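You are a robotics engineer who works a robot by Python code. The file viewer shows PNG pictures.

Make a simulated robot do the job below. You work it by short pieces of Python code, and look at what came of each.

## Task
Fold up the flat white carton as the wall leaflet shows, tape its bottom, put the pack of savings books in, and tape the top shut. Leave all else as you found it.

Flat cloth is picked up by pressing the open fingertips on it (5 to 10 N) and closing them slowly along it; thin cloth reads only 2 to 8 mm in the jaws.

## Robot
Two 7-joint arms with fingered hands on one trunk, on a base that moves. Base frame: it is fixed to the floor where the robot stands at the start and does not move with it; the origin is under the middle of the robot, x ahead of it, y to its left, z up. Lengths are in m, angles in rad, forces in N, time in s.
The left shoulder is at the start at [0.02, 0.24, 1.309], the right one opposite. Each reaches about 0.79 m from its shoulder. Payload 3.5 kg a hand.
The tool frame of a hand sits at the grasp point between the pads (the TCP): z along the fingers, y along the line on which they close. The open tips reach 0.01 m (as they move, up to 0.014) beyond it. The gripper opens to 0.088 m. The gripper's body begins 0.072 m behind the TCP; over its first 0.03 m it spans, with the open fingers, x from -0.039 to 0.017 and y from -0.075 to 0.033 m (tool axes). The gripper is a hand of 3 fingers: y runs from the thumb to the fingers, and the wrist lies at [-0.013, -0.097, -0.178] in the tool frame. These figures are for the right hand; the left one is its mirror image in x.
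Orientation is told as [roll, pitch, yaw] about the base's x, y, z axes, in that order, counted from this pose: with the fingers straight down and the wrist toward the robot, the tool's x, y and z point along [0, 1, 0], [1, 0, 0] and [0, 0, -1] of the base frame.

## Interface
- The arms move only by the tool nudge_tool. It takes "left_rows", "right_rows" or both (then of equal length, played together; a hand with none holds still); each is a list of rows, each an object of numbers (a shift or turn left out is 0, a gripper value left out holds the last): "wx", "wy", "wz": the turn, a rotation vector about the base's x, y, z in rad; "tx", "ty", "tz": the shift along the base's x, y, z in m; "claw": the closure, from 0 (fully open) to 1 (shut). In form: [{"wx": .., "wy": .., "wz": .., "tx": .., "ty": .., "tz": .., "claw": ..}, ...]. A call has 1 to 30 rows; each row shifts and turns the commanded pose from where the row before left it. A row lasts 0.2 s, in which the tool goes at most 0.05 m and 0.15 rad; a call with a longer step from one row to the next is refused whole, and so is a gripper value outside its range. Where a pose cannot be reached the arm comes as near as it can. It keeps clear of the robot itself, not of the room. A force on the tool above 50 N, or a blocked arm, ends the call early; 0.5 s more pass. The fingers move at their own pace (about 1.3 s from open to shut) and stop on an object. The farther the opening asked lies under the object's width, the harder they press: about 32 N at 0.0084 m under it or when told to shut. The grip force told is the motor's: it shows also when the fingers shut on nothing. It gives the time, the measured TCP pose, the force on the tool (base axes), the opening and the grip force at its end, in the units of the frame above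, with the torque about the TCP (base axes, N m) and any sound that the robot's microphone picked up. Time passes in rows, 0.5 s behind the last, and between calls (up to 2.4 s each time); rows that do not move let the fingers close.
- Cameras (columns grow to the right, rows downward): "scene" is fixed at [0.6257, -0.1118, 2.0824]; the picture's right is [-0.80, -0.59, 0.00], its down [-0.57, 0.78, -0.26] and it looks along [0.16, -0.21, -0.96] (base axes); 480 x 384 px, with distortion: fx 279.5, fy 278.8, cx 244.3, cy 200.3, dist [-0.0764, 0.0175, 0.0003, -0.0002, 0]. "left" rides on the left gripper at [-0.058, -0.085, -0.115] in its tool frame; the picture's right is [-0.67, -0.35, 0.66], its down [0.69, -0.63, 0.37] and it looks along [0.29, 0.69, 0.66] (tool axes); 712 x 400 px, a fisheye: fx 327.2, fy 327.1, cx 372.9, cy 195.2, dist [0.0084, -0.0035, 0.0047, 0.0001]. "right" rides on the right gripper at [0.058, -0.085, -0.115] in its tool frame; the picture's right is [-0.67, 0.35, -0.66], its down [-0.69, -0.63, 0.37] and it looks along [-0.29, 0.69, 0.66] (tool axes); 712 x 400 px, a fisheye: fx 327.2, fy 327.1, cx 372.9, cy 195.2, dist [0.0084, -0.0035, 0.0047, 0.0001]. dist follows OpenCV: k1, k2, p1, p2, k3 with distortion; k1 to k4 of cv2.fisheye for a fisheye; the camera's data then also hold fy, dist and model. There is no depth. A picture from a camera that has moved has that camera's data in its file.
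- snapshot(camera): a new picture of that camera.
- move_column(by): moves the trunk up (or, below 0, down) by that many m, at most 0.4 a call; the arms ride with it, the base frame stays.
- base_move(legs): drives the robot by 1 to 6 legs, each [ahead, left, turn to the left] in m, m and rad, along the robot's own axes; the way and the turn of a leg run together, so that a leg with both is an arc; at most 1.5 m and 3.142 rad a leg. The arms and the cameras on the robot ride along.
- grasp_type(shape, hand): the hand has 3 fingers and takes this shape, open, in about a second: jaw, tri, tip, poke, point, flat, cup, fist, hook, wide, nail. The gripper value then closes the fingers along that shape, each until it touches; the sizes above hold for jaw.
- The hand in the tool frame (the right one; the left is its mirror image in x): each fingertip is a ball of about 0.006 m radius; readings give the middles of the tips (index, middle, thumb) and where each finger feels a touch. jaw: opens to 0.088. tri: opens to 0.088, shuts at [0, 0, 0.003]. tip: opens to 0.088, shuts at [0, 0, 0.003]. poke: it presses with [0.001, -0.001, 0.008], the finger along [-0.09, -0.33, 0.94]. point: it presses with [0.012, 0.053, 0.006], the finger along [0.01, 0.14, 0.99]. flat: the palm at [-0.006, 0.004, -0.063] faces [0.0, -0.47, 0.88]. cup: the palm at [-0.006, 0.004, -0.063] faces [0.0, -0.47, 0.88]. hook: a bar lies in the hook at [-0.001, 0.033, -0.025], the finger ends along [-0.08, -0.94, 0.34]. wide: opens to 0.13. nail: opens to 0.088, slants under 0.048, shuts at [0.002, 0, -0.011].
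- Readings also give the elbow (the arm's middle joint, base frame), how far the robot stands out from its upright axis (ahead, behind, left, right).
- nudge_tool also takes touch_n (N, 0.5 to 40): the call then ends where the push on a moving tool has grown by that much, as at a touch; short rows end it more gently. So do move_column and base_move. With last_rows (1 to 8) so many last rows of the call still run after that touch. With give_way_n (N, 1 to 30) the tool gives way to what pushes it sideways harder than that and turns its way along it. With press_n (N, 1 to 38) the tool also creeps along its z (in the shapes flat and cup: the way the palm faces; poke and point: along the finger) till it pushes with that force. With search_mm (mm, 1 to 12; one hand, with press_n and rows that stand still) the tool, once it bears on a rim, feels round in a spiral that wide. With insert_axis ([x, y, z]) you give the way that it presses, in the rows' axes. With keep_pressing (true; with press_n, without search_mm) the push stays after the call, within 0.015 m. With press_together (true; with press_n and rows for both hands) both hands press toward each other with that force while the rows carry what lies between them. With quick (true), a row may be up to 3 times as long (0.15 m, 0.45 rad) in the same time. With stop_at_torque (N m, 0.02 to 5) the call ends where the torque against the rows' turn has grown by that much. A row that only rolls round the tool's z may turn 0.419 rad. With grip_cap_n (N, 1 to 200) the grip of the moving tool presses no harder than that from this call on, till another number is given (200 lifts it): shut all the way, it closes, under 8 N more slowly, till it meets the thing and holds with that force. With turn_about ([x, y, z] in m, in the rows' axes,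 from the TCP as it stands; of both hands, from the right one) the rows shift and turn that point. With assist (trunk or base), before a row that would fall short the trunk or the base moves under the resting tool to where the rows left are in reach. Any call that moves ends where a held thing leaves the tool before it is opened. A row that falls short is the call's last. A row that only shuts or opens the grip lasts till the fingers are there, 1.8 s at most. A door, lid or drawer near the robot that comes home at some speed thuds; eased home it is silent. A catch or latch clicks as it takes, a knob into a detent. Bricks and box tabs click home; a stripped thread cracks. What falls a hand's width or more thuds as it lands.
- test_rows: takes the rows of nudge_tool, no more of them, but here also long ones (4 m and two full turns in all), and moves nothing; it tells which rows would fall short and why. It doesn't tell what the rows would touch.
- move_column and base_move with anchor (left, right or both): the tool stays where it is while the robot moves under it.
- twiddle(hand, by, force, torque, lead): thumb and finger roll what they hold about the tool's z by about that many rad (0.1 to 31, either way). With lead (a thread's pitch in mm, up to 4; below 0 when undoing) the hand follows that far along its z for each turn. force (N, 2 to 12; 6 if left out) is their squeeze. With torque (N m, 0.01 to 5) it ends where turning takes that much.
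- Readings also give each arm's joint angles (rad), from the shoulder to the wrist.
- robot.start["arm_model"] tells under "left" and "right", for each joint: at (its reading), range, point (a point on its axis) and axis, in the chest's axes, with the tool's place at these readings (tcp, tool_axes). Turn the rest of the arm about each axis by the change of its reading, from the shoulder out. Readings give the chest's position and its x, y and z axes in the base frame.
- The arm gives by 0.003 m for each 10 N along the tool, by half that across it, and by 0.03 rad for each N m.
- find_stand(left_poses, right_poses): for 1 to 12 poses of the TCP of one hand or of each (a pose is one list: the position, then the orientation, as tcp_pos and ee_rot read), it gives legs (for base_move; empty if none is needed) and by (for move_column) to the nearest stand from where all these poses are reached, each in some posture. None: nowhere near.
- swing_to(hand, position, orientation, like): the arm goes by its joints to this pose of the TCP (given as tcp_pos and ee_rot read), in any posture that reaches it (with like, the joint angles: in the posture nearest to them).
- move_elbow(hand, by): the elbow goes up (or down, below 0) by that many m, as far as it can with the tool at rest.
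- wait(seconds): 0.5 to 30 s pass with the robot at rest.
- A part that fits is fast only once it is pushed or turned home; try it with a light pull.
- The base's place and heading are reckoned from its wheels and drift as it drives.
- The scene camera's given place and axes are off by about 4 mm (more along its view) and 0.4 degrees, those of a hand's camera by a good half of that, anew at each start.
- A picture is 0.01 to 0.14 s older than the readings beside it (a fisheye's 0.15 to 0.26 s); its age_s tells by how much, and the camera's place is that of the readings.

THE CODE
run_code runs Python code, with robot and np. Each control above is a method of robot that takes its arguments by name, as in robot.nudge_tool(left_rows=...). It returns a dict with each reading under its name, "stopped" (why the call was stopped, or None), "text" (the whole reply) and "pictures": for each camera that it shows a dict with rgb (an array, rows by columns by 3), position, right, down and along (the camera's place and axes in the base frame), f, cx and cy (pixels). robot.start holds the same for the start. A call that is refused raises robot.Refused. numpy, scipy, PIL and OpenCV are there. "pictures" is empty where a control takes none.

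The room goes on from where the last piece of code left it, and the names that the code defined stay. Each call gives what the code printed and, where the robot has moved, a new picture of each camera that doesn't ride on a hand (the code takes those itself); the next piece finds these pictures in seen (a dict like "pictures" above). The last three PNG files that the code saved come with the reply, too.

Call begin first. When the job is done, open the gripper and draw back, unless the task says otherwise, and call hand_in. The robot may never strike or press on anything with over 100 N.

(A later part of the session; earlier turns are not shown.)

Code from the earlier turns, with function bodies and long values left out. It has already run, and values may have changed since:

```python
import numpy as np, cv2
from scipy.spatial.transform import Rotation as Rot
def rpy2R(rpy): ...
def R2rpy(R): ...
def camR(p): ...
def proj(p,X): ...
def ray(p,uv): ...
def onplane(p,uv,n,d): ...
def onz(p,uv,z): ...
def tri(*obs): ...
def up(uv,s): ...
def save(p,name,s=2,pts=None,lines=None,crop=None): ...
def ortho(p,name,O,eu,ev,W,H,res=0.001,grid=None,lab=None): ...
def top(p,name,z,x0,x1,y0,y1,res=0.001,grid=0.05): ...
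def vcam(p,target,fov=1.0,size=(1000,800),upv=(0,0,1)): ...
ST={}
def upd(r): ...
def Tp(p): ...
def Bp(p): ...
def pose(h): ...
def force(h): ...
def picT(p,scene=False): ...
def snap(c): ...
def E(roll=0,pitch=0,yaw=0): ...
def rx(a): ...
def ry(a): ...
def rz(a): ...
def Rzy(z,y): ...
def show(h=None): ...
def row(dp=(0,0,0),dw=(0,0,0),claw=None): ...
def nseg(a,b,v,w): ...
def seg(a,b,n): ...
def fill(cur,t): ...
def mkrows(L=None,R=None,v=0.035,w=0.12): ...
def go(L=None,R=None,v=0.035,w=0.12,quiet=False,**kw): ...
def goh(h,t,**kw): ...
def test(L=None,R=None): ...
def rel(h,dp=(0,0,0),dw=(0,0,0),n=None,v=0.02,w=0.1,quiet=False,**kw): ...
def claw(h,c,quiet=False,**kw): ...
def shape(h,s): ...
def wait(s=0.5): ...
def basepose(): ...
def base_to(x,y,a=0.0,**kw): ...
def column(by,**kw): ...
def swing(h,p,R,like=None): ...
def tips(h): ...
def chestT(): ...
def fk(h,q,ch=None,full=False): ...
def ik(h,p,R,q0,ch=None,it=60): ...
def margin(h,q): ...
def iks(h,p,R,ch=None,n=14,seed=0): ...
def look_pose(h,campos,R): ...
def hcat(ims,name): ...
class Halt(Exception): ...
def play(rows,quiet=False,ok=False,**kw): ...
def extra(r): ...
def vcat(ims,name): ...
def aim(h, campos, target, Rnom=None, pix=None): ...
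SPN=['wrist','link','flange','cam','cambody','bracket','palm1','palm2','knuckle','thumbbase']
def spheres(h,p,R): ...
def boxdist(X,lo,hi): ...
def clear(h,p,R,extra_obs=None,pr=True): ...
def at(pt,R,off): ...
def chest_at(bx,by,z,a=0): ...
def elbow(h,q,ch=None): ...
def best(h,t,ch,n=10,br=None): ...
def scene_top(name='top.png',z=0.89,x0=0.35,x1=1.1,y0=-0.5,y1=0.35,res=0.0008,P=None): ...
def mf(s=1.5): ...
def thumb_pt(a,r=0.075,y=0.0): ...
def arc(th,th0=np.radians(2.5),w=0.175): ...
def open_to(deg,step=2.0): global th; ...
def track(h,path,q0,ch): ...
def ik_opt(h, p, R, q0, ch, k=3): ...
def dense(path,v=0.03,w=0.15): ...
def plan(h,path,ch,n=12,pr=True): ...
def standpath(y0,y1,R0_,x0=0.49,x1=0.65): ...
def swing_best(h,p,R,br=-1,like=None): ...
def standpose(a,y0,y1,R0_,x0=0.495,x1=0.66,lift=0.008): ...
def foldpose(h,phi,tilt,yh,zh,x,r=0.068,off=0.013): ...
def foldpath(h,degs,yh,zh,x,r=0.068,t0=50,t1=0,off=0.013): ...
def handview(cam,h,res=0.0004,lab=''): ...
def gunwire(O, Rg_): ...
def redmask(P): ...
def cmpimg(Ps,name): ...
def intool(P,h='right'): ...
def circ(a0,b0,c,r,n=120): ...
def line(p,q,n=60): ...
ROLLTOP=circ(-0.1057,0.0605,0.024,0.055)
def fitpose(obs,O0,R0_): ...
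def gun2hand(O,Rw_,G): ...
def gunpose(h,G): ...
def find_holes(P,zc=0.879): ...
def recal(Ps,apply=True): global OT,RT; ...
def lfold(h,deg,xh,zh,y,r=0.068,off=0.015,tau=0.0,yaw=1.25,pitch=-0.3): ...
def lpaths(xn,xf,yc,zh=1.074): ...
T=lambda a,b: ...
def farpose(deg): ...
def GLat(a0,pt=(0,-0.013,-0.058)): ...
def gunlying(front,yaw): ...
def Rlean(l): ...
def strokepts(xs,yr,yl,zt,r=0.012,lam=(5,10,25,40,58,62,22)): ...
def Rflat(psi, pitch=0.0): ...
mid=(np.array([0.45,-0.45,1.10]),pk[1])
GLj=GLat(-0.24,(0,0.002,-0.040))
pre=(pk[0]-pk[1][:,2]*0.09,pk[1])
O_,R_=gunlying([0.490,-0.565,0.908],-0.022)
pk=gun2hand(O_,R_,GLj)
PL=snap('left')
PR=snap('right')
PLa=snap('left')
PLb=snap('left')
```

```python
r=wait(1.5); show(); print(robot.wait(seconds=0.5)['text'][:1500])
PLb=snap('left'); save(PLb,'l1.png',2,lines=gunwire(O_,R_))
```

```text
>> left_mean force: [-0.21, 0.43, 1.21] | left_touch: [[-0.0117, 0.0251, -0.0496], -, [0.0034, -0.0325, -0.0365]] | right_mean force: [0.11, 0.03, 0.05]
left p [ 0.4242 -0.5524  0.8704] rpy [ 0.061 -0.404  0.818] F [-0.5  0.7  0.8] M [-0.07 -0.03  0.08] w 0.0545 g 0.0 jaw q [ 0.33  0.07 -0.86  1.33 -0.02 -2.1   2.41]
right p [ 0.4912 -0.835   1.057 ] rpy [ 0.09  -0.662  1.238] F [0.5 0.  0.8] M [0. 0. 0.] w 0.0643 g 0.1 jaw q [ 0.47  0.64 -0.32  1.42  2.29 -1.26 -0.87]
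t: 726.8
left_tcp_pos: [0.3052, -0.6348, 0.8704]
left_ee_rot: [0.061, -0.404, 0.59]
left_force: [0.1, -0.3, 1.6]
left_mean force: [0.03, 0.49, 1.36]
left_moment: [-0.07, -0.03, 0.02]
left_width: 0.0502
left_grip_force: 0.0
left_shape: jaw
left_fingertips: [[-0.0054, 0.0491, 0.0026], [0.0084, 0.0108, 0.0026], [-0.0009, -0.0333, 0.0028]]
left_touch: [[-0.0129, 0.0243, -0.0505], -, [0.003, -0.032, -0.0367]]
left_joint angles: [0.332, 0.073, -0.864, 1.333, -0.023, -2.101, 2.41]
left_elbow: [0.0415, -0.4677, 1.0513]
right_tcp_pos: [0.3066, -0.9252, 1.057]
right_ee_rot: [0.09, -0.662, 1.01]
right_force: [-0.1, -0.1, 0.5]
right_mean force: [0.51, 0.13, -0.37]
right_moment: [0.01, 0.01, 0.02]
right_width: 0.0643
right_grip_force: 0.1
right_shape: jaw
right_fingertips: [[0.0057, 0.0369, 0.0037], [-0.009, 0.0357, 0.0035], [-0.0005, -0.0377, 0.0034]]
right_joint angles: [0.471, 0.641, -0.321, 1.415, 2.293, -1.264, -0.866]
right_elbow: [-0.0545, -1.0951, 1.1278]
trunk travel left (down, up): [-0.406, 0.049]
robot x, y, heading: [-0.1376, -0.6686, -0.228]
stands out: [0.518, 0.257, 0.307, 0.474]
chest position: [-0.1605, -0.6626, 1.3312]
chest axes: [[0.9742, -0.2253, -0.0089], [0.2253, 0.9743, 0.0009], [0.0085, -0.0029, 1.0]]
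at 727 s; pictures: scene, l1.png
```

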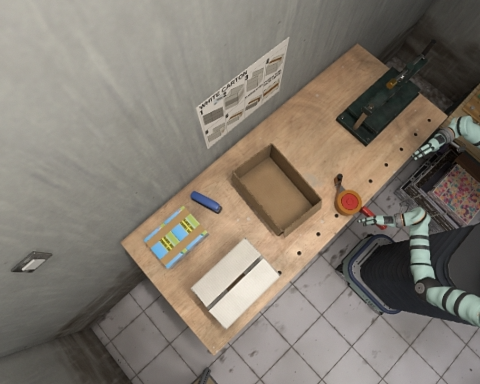

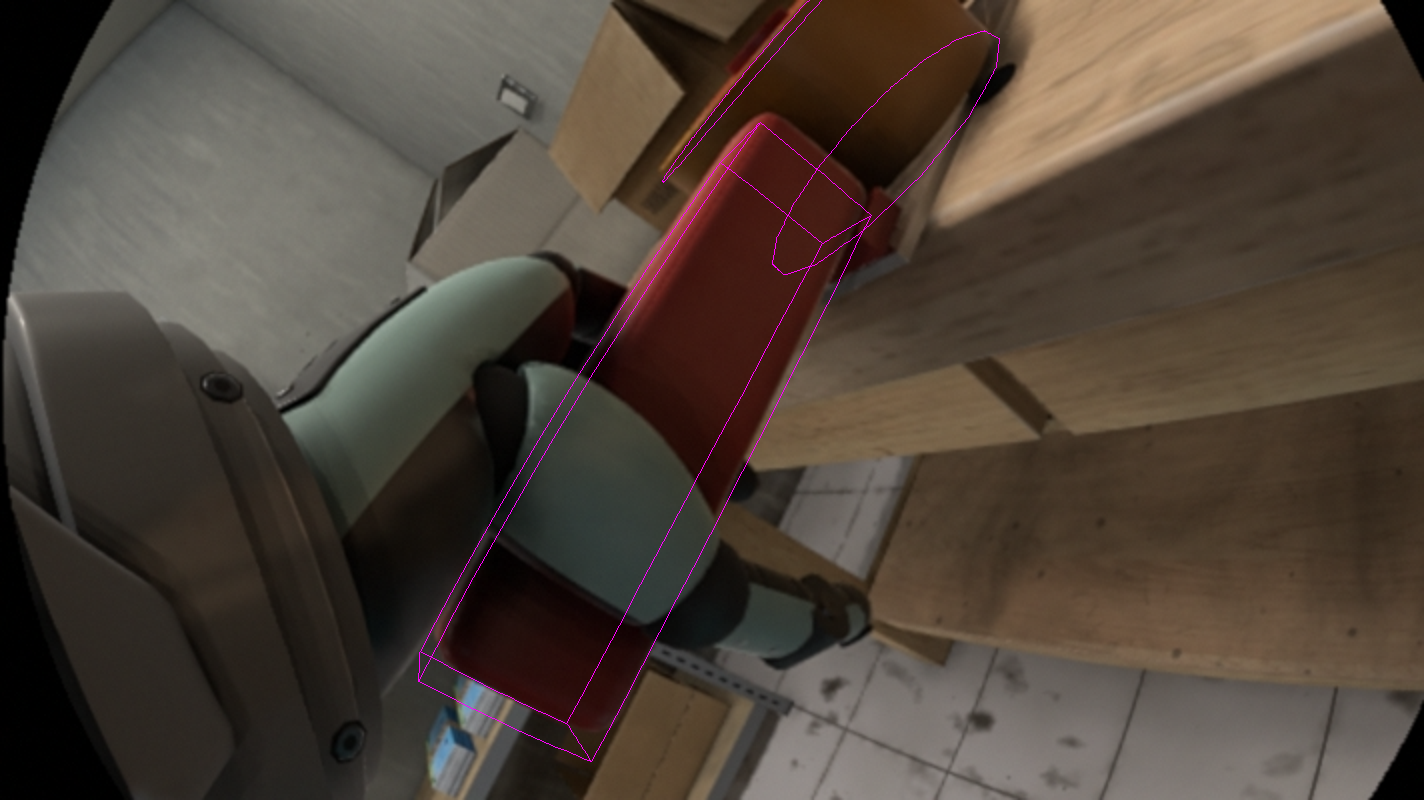

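```python
shape('left','fist'); wait(1.5); show(); print(ST['left_fingertips'],ST['left_touch'])
PL=snap('left'); PR=snap('right')
save(PL,'l.png',2,lines=gunwire(O_,R_)); save(PR,'r.png',2,lines=gunwire(O_,R_))
```

```text
>> left_touch: [[-0.0064, -0.0099, -0.0368], -, [-0.0279, -0.0137, -0.04]]
   >> left_mean force: [-3.36, 2.05, 4.48] | left_touch: [[-0.0074, -0.0011, -0.0357], -, [-0.0193, -0.0231, -0.0322]] | right_mean force: [0.03, 0.16, -0.21]
left p [ 0.4228 -0.5521  0.8728] rpy [ 0.054 -0.409  0.818] F [-4.8  1.9  4.7] M [-0.11 -0.22  0.02] w 0.0807 g 0.1 fist q [ 0.33  0.08 -0.87  1.34 -0.02 -2.1   2.41]
right p [ 0.4907 -0.8342  1.0584] rpy [ 0.09  -0.662  1.238] F [ 0.3  0.1 -0.5] M [ 0.01  0.02 -0.01] w 0.0643 g 0.1 jaw q [ 0.47  0.64 -0.32  1.41  2.3  -1.26 -0.87]
[[-0.0047, -0.0007, -0.051], [0.0076, -0.0069, -0.0483], [-0.0297, -0.0042, -0.0099]] [[-0.0074, -0.0011, -0.0357], None, [-0.0193, -0.0231, -0.0322]]
at 730 s; pictures: scene, l.png, r.png
```

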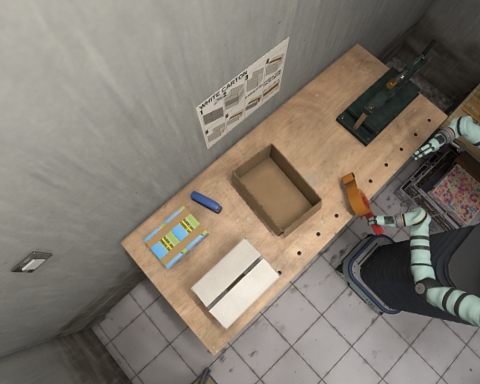

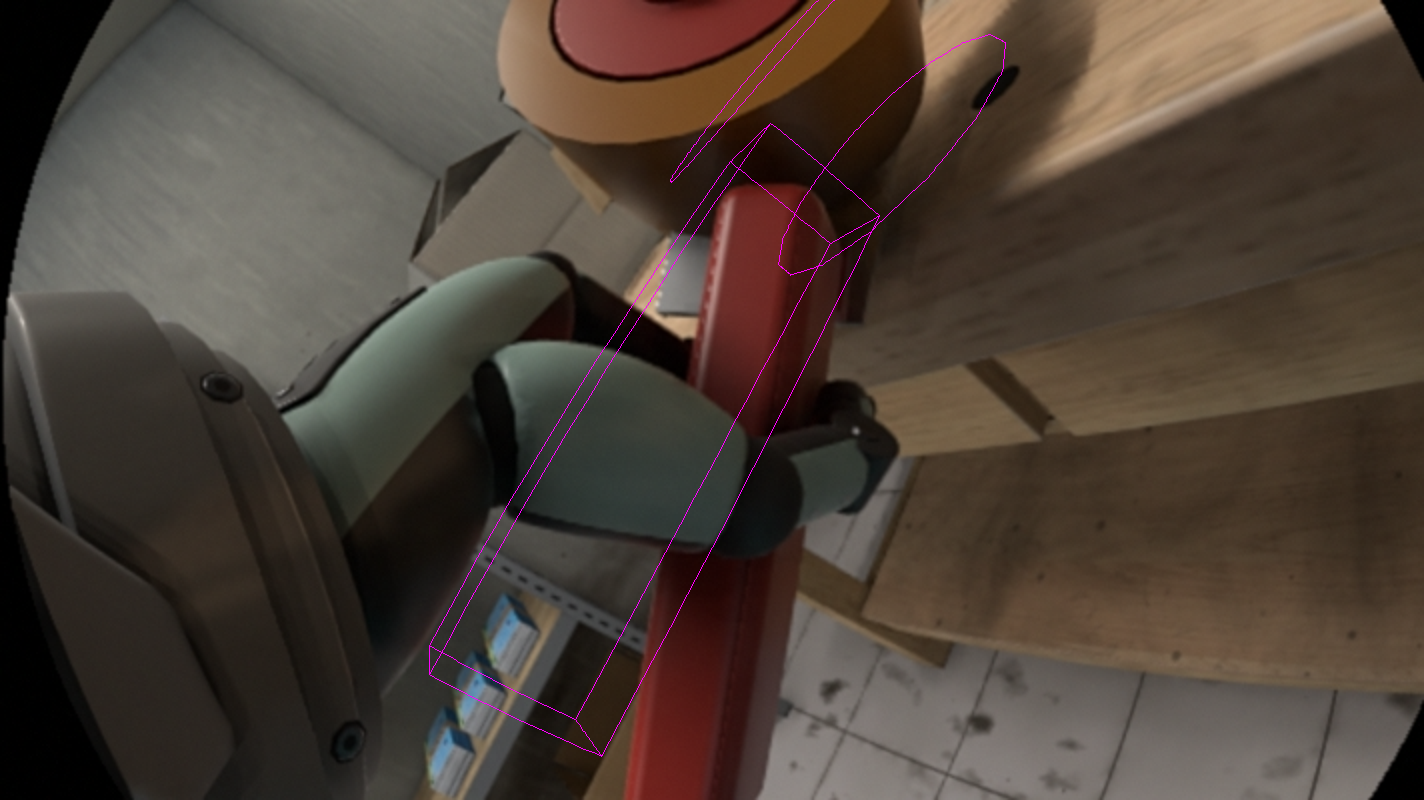

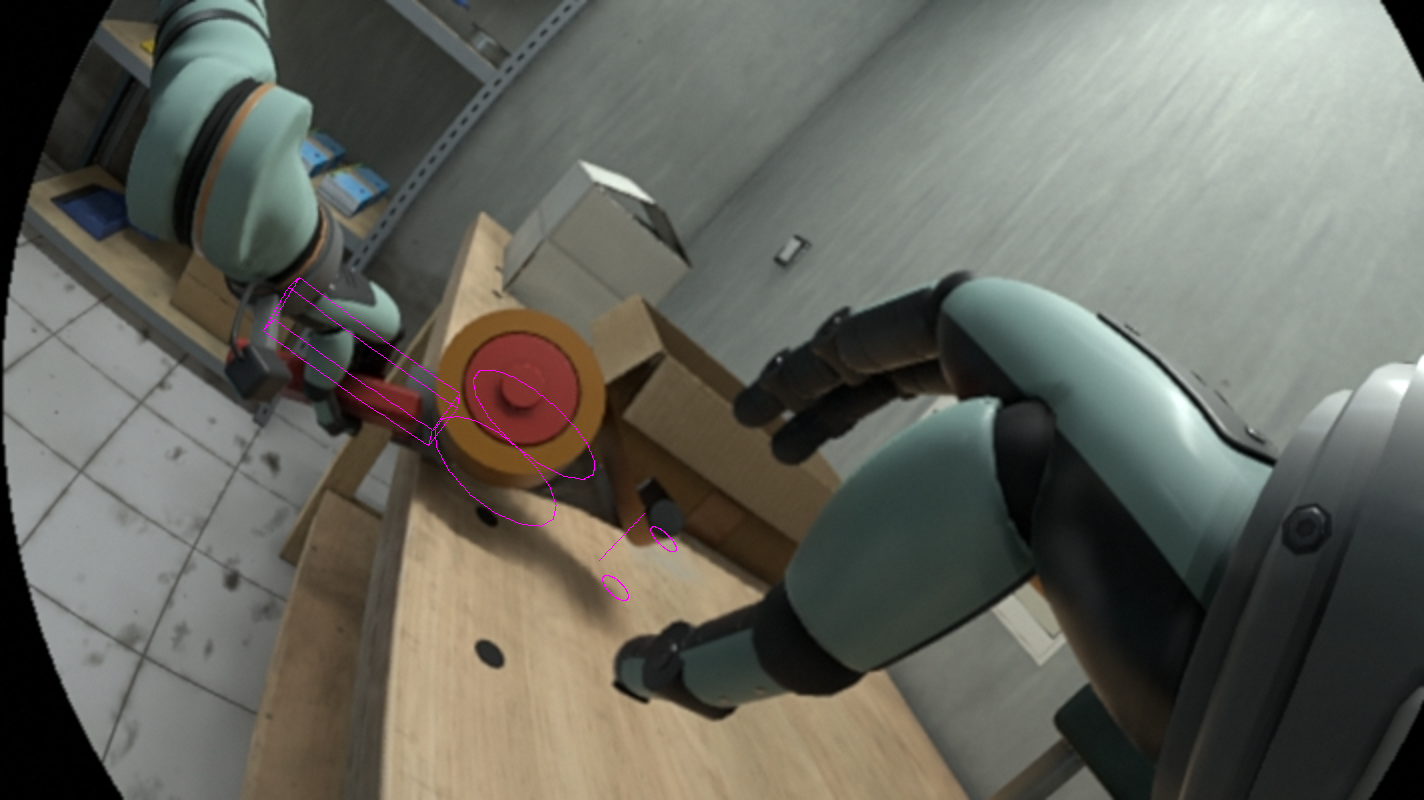

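```python
HE=lambda b,c:np.array([[-0.16,b,c],[-0.30,b,c]])
obs=[(PR,[0,0,0.027],up((665,517),2))]+[(PR,ROLLTOP,up(u,2)) for u in[(436,395),(605,400),(520,309),(515,474),(460,335),(583,455)]]
obs+=[(PL,ROLLTOP,up(u,2)) for u in[(498,50),(520,105),(600,143),(750,115),(870,40)]]
obs+=[(PL,HE(0.042,0.015),up(u,2)) for u in[(708,260),(650,620),(628,790)]]+[(PL,HE(0.025,-0.015),up(u,2)) for u in[(835,300),(800,570),(762,790)]]
Rx0=R_@ry(-0.2)@rx(0.8)
Of,Rf_=fitpose(obs,O_+[0,0.02,0.03],Rx0)
print(np.round(Of,3),np.round(Rf_.T,3), Rot.from_matrix(Rf_).as_euler('ZYX',degrees=True))
p,R=pose('left'); Gn=(R.T@(Of-p),R.T@Rf_); print(np.round(Gn[0],3),np.round(Gn[1].T,3))
for a in(-0.165,-0.2,-0.22,-0.24,-0.296): print(a,np.round(Of+Rf_@[a,0.0335,0],3),np.round(Gn[0]+Gn[1]@[a,0.0335,0],3))
print('com',np.round(Of+Rf_@[-0.11,0.045,0],3))
save(PL,'l.png',2,lines=gunwire(Of,Rf_)); save(PR,'r.png',2,lines=gunwire(Of,Rf_))
```

```text
res [ 0.4 -0.1  1.  -0.5 -1.5  1.1 -2.5  1.4  1.7 -2.8  0.5  1.9  0.8  5.7  2.6 -1.6  1.1 -2.9 -1.4]
[ 0.633 -0.606  0.942] [[ 0.944 -0.023  0.33 ]
 [-0.213  0.72   0.661]
 [-0.253 -0.694  0.674]] [ -1.4072 -19.2589  44.4202]
[-0.189  0.123 -0.033] [[-0.701  0.708 -0.091]
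 [ 0.671  0.611 -0.42 ]
 [-0.242 -0.355 -0.903]]
-0.165 [ 0.47  -0.578  0.91 ] [-0.051  0.027 -0.032]
-0.2 [ 0.437 -0.578  0.899] [-0.027  0.002 -0.029]
-0.22 [ 0.419 -0.577  0.892] [-0.013 -0.012 -0.027]
-0.24 [ 0.4   -0.577  0.885] [ 0.001 -0.026 -0.025]
-0.296 [ 0.347 -0.575  0.867] [ 0.041 -0.066 -0.02 ]
com [ 0.52  -0.571  0.936]
at 730 s; pictures: l.png, r.png
```

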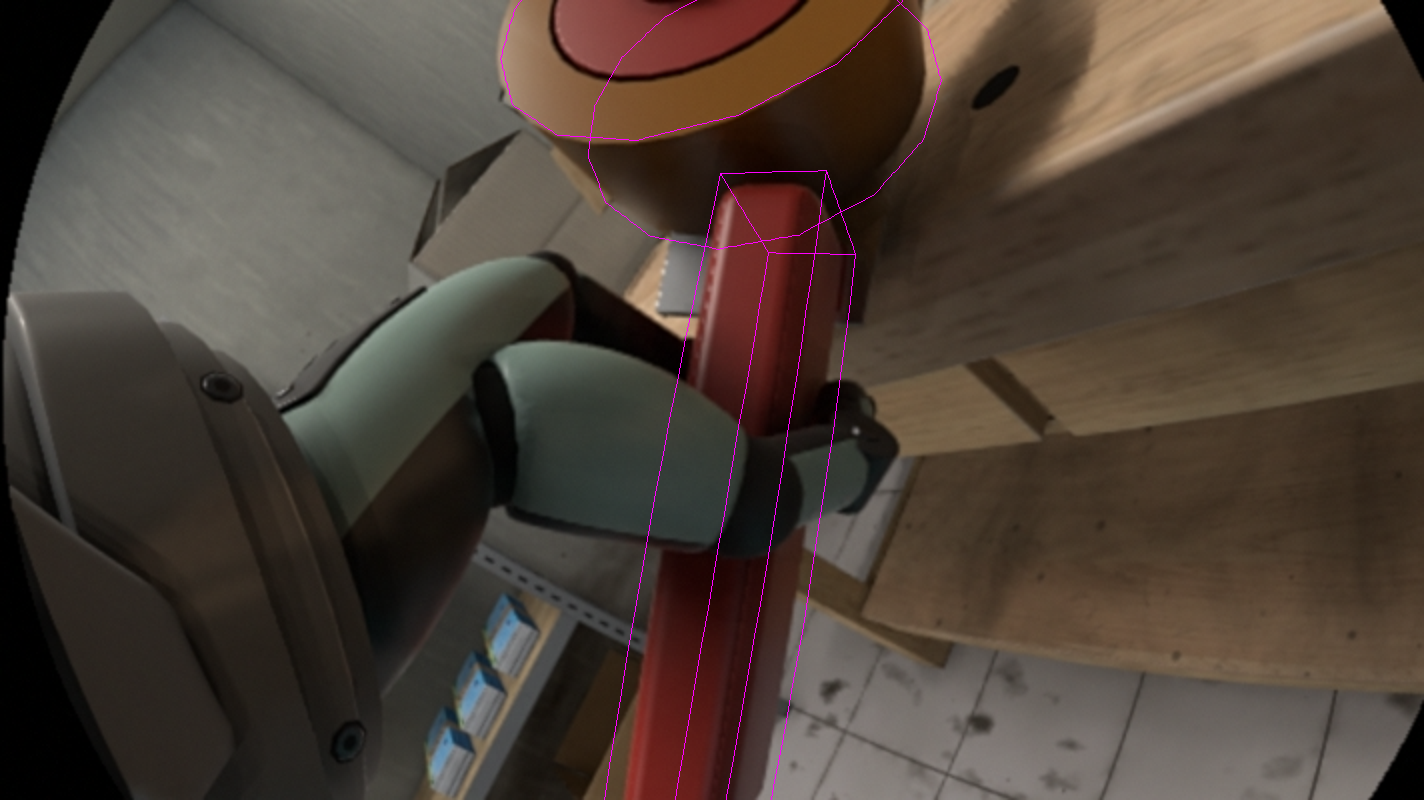

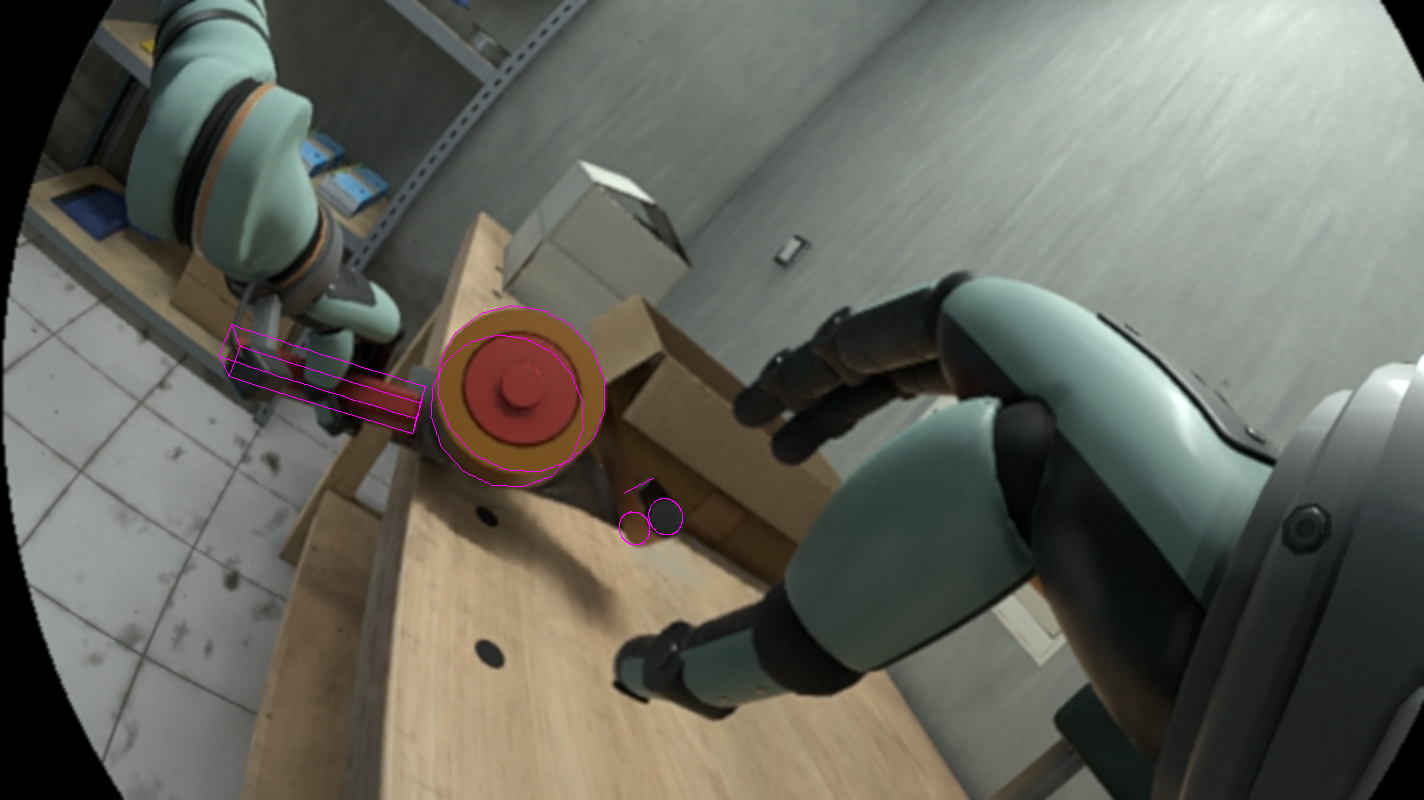

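```python
Qg=np.array([-0.15,0.015,-0.03]); Q0=Of+Rf_@Qg; print(Q0)
e0=Rot.from_matrix(Rf_).as_euler('ZYX')
def layp(s,Q1=np.array([0.517,-0.592,0.885]),yaw1=-0.2):
    Rr_=Rot.from_euler('ZYX',[e0[0]+s*(yaw1-e0[0]),e0[1]*(1-s),e0[2]*(1-s)]).as_matrix()
    Q=Q0+(Q1-Q0)*np.array([min(1,1.5*s),s,1 if s>0 else 0])+[0,0,0.004*np.sin(np.pi*min(1,s+0.2))]
    return gun2hand(Q-Rr_@Qg,Rr_,Gn)
pth=[layp(s) for s in np.linspace(0.1,1,10)]
test(L=pth)
for k in (0,1,3):
    go(L=pth[k],v=0.005,w=0.03,quiet=True); f=mf(0.6); print(k,np.round(f[0],1),ST['left_moment'],ST['left_touch'])
PL2=snap('left'); PR2=snap('right')
save(PL2,'l.png',2,lines=gunwire(*gunpose('left',Gn))); save(PR2,'r.png',2,lines=gunwire(*gunpose('left',Gn)))
```

```text
[ 0.4961 -0.5713  0.8826]
TEST 10 every row is in reach
left fingertips at the last pose, as now bent (base frame): [[0.345, -0.63, 0.929], [0.335, -0.621, 0.925], [0.34, -0.667, 0.898]]
0 [ 0.1 -0.5  2.1] [-0.07, 0.04, -0.03] [[-0.0067, -0.0025, -0.036], None, [-0.0178, -0.023, -0.0309]]
1 [-0.8  1.3  2.5] [-0.07, 0.02, 0.02] [[-0.0071, -0.0042, -0.0359], None, [-0.0184, -0.0231, -0.0301]]
3 [-1.6  1.8  3.6] [-0.08, 0.03, 0.03] [[-0.0065, -0.0045, -0.0361], None, [-0.0173, -0.0229, -0.0312]]
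at 736 s; pictures: scene, l.png, r.png
```

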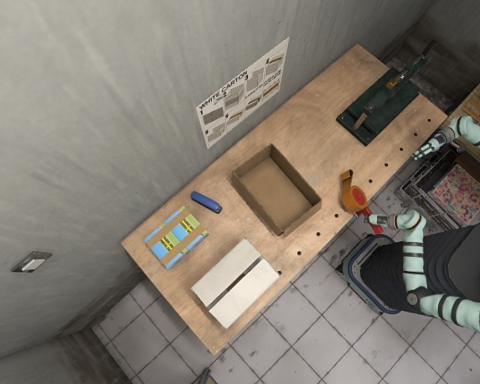

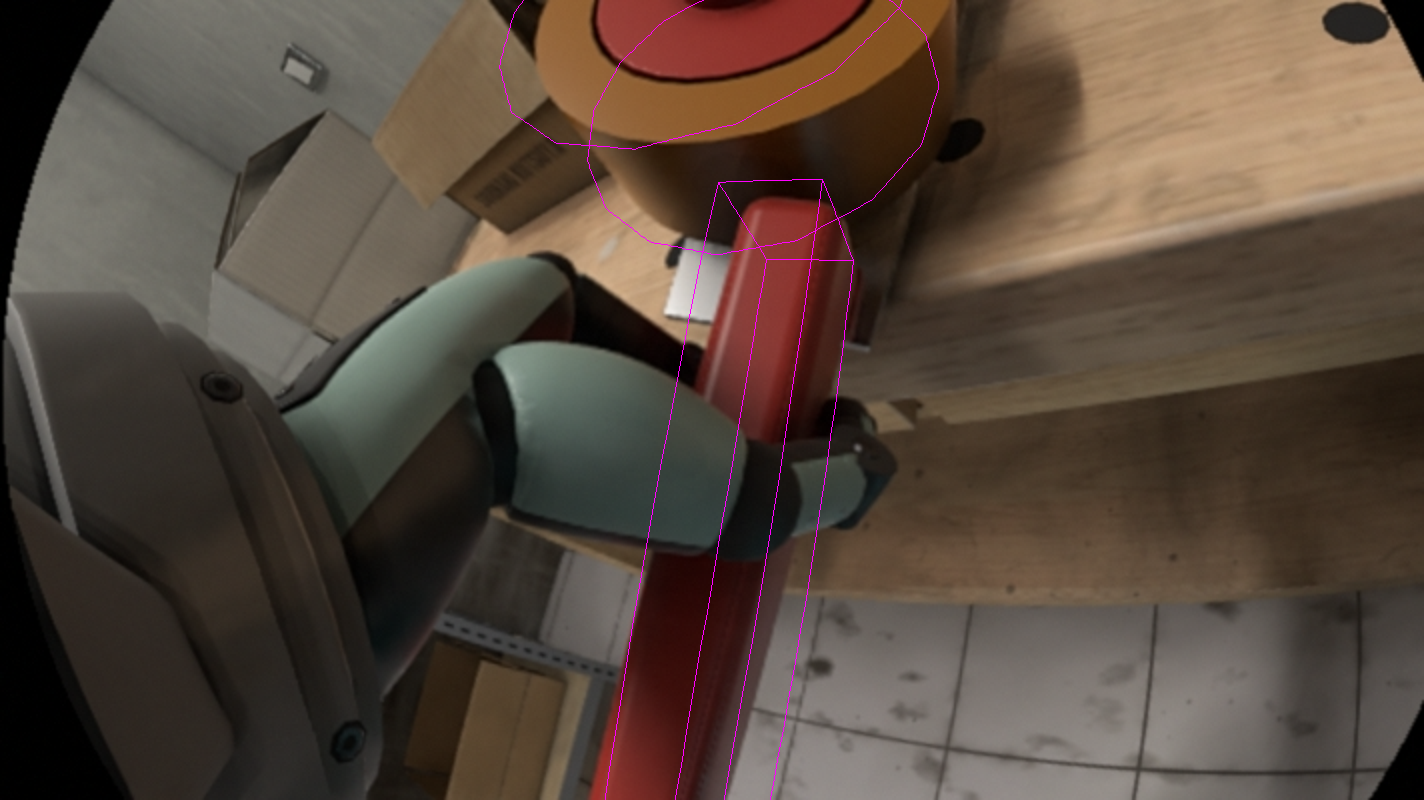

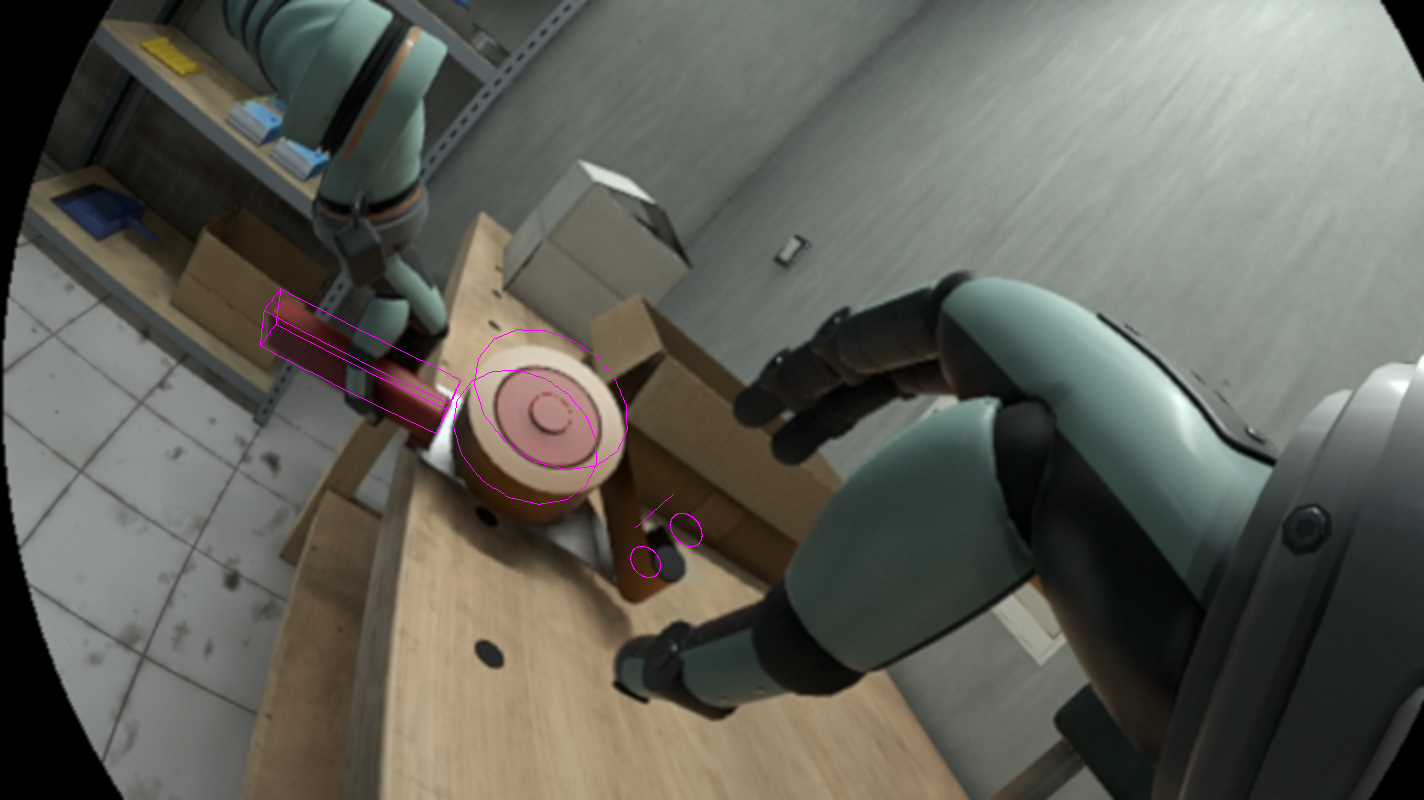

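```python
for k in (5,7):
    go(L=(pth[k][0]+[0,0,0.001],pth[k][1]),v=0.005,w=0.03,quiet=True); f=mf(0.6); print(k,np.round(f[0],1),ST['left_moment'],ST['left_touch'])
PL2=snap('left'); PR2=snap('right')
save(PL2,'l.png',2,lines=gunwire(*gunpose('left',Gn))); save(PR2,'r.png',2,lines=gunwire(*gunpose('left',Gn)))
```

```text
5 [-3.1  2.5  7.3] [-0.25, 0.0, 0.02] [[-0.0059, -0.0044, -0.0358], None, [-0.0187, -0.0237, -0.0307]]
7 [-3.   2.4  9.8] [-0.34, 0.0, -0.01] [[-0.0062, -0.0034, -0.0363], None, [-0.0182, -0.0234, -0.0303]]
at 741 s; pictures: scene, l.png, r.png
```

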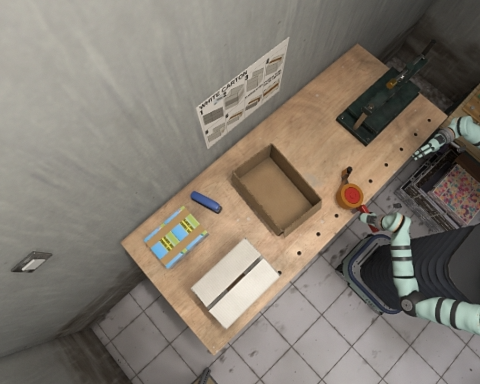

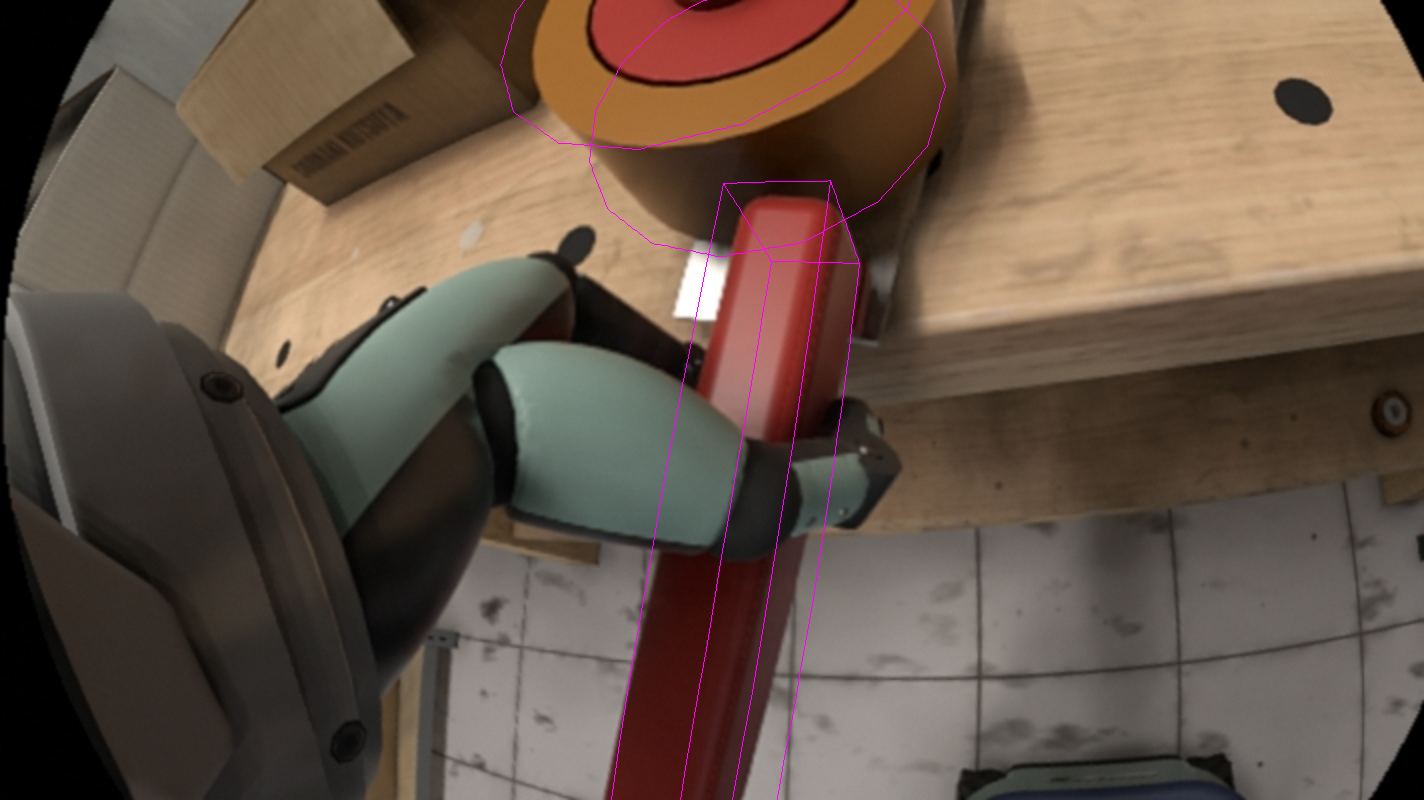

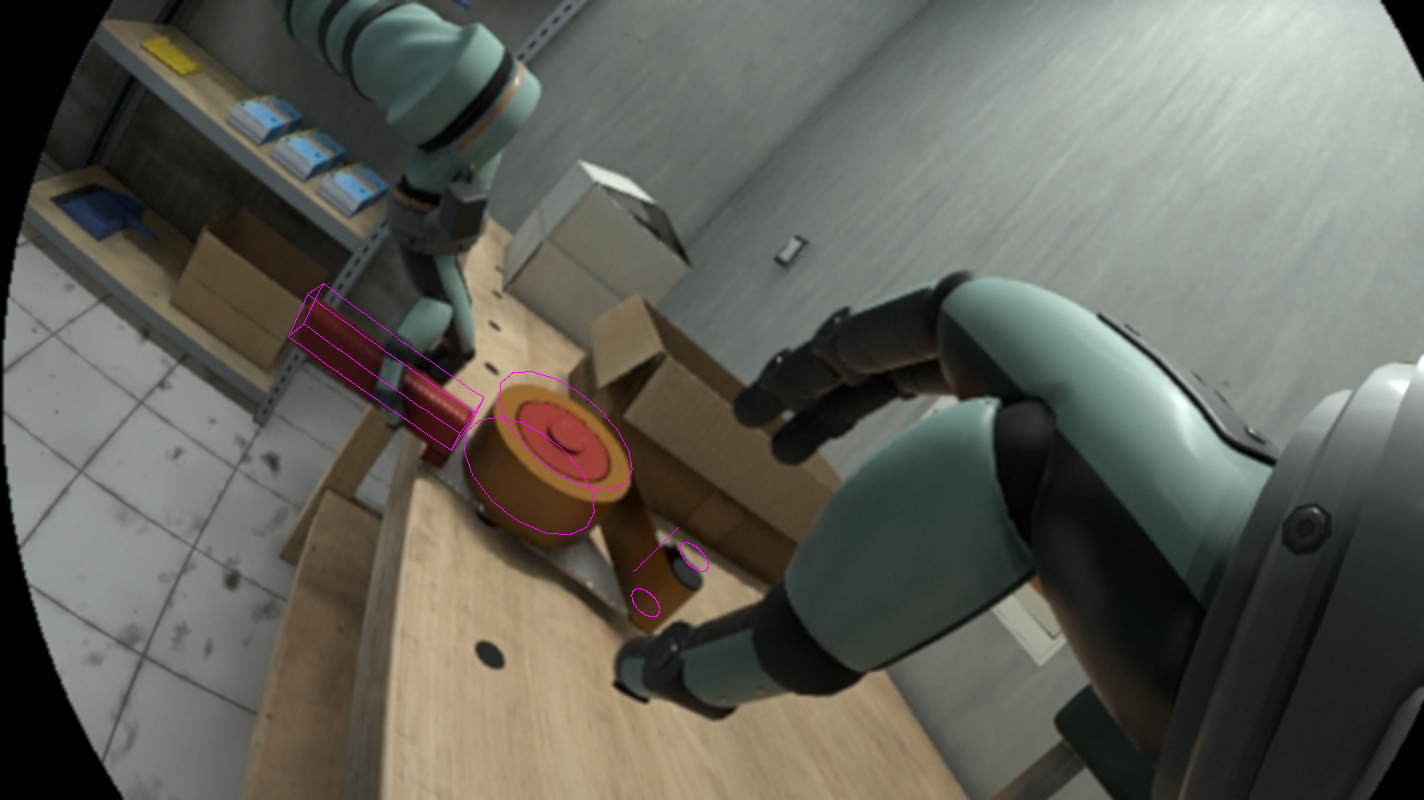

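```python
obs=[(PR2,[0,0,0.027],up((686,572),2))]+[(PR2,ROLLTOP,up(u,2)) for u in[(495,400),(520,385),(570,397),(631,480),(605,501),(540,468)]]
obs+=[(PL2,ROLLTOP,up(u,2)) for u in[(533,60),(560,118),(640,147),(780,118),(900,40)]]
obs+=[(PL2,HE(0.042,0.015),up(u,2)) for u in[(728,260),(640,620),(608,790)]]+[(PL2,HE(0.025,-0.015),up(u,2)) for u in[(852,300),(798,570),(742,790)]]
Of,Rf_=fitpose(obs,*gunpose('left',Gn))
print(np.round(Of,3), Rot.from_matrix(Rf_).as_euler('ZYX',degrees=True))
p,R=pose('left'); Gn=(R.T@(Of-p),R.T@Rf_)
for a in(-0.165,-0.296): print(a,np.round(Of+Rf_@[a,0.0335,0],3))
print('Q',np.round(Of+Rf_@Qg,4),'tip',np.round(Of+Rf_@[0,-0.012,-0.03],4),'com',np.round(Of+Rf_@[-0.11,0.045,0],3))
```

```text
res [ 2.1  0.   2.1 -1.4  1.3  0.2 -0.3 -0.8  0.1 -2.7  0.6  1.3 -0.6  2.5  2.5 -2.1  0.5 -2.7  0.6]
[ 0.657 -0.642  0.918] [-12.823   -2.2414   6.6143]
-0.165 [ 0.503 -0.573  0.916]
-0.296 [ 0.376 -0.544  0.911]
Q [ 0.5159 -0.5912  0.8846] tip [ 0.6562 -0.6507  0.8873] com [ 0.559 -0.574  0.919]
at 741 s; pictures: none, as the robot has not moved
```

```python
Qn=Of+Rf_@Qg; Rr_=rz(np.radians(-12.8))@rx(0.02)
go(L=gun2hand(Qn+[0,0,0.0015]-Rr_@Qg,Rr_,Gn),v=0.003,w=0.03,quiet=True); f=mf(1); print(np.round(f[0],1),ST['left_moment'])
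for k in range(4):
    if f[0][2]>2: rel('left',(0,0,0.0015),quiet=True); f=mf(1); print(np.round(f[0],1),ST['left_moment'])
PL2=snap('left'); PR2=snap('right')
save(PR2,'r.png',2,lines=gunwire(*gunpose('left',Gn)))
```

```text
[0.7 2.  6.1] [-0.23, 0.1, 0.14]
[1.3 1.2 4.6] [-0.18, 0.12, 0.13]
[ 1.2 -0.1  1.6] [-0.12, 0.17, 0.0]
at 746 s; pictures: scene, r.png
```

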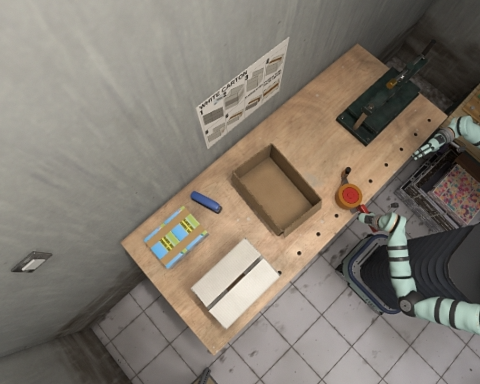

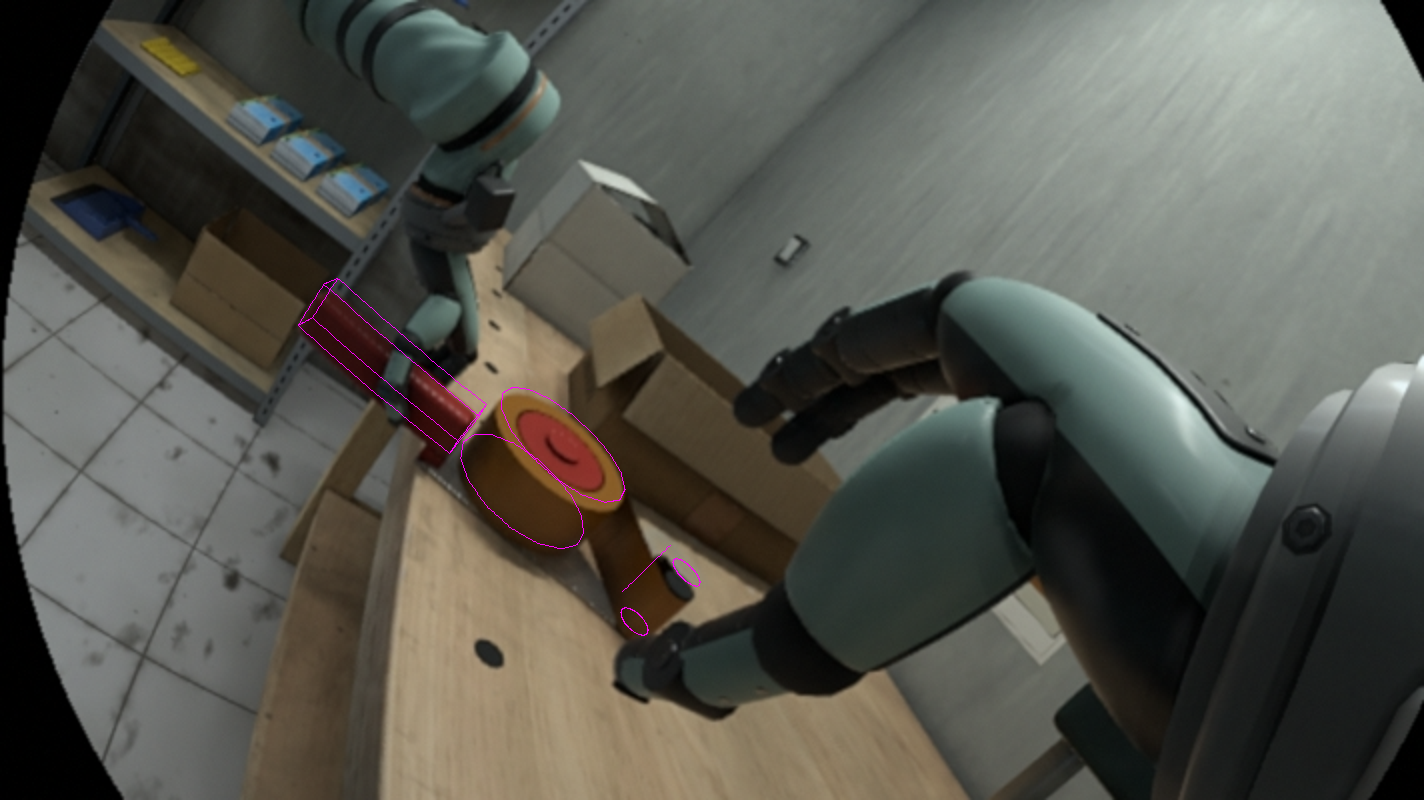

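```python
Og,Rgn=gunpose('left',Gn); rc=Og+Rgn@[-0.1057,0.0605,0.024]; print(np.round(rc,3))
claw('right',1.0,quiet=True,grip_cap_n=10)
Rr=E(0,-0.15,1.45); pt=np.array([rc[0]+0.040,rc[1]-0.024,0.934+0.009])
clear('right',pt,Rr); 
def sdist(pl,pr):
    c1,r1=spheres('left',*pl); c2,r2=spheres('right',*pr); D=np.linalg.norm(c1[:,None]-c2,axis=2)-r1[:,None]-r2; i,j=np.unravel_index(D.argmin(),D.shape); return round(D[i,j],3),SPN[i],SPN[j]
print(sdist(pose('left'),(pt,Rr)))
test(R=[(pt+[0,-0.05,0.06],Rr),(pt,Rr)])
```

```text
[ 0.571 -0.557  0.939]
clear right [(0.06, 'green', 'wrist'), (0.064, 'brown', 'knuckle'), (0.107, 'table', 'thumbbase')]
(np.float64(0.087), 'cambody', 'cambody')
TEST 4 right hand would fall short: row 3, 4 (row 3: the arm is stretched; short by 0.043 m and 0.087 rad; the last pose is in reach with the trunk moved by -0.25 m; with assist the robot looks for a place from which the rows are in reach)
right fingertips at the last pose, as now bent (base frame): [[0.478, -0.701, 0.942], [0.489, -0.708, 0.941], [0.48, -0.709, 0.942]]
at 750 s; pictures: scene
```

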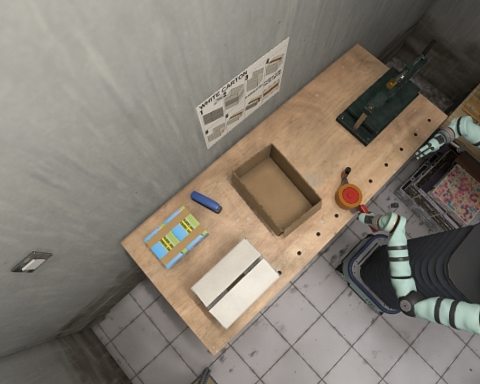

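```python
pt=np.array([rc[0]+0.022,rc[1]-0.040,0.934+0.009])
for Rr in (E(0,-0.5,1.1),E(0,-0.7,1.1),E(0,-0.6,0.9)):
    print(sdist(pose('left'),(pt,Rr))); clear('right',pt,Rr); test(R=[(pt+[0,-0.05,0.06],Rr),(pt,Rr)])
```

```text
(np.float64(0.063), 'cambody', 'cambody')
clear right [(0.086, 'green', 'wrist'), (0.092, 'table', 'thumbbase'), (0.107, 'brown', 'knuckle')]
TEST 3 right hand would fall short: row 3 (row 3: the arm is stretched; short by 0.007 m and 0.0 rad; the last pose is in reach with the trunk moved by -0.1 m; with assist the robot looks for a place from which the rows are in reach)
right fingertips at the last pose, as now bent (base frame): [[0.458, -0.711, 0.943], [0.467, -0.721, 0.942], [0.458, -0.719, 0.941]]
(np.float64(0.084), 'cambody', 'cambody')
clear right [(0.079, 'table', 'wrist'), (0.089, 'green', 'wrist'), (0.121, 'brown', 'knuckle')]
TEST 3 right hand would fall short: row 3 (row 3: the arm is stretched; short by 0.022 m and 0.0 rad; the last pose is in reach with the trunk moved by -0.1 m; with assist the robot looks for a place from which the rows are in reach)
right fingertips at the last pose, as now bent (base frame): [[0.458, -0.711, 0.943], [0.467, -0.721, 0.942], [0.459, -0.718, 0.94]]
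(np.float64(0.046), 'cambody', 'cambody')
clear right [(0.087, 'table', 'thumbbase'), (0.113, 'brown', 'knuckle'), (0.123, 'green', 'wrist')]
TEST 3 every row is in reach
right fingertips at the last pose, as now bent (base frame): [[0.459, -0.711, 0.943], [0.466, -0.722, 0.942], [0.458, -0.719, 0.941]]
at 750 s; pictures: scene
```

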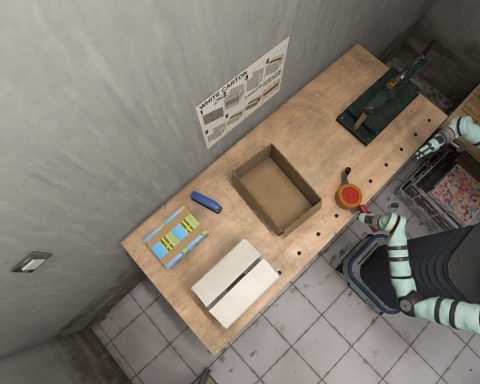

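```python
Rr=E(0,-0.55,0.93); pt=np.array([rc[0]+0.012,rc[1]-0.036,0.934+0.006])
go(R=[(pt+[-0.01,-0.07,0.06],Rr),(pt+[0,0,0.025],Rr)],v=0.03)
go(R=(pt+[0,0,-0.004],Rr),v=0.003,touch_n=3.5)
print([np.round(x,1) for x in mf(1)])
PR2=snap('right'); save(PR2,'r.png',2)
```

```text
>> left_touch: [[-0.0061, -0.0036, -0.0353], -, [-0.018, -0.0237, -0.0306]]
right p [ 0.5827 -0.5919  0.9669] rpy [-0.004 -0.549  0.928] F [-0.4 -0.6  0.4] M [ 0.01 -0.02  0.05] w 0.0 g 10.2 jaw q [ 0.78  0.04 -0.58  0.84  1.46 -0.47 -0.83]
   >> left_touch: [[-0.006, -0.0029, -0.0349], -, [-0.0181, -0.0238, -0.0312]] | stopped in row 9 (right hand): the force on the tool changed by as much as was asked; the commanded pose now lies on the row's line, as far along as the tool got
right p [ 0.5824 -0.5932  0.9478] rpy [-0.003 -0.547  0.928] F [ 0.1 -0.1  1. ] M [ 0.01  0.02 -0.01] w 0.0 g 9.9 jaw q [ 0.78 -0.01 -0.52  0.73  1.58 -0.47 -1.04]
[array([-1. ,  0.1, -1.2]), array([-0.2,  0.2,  1.1])]
at 756 s; pictures: scene, r.png
```

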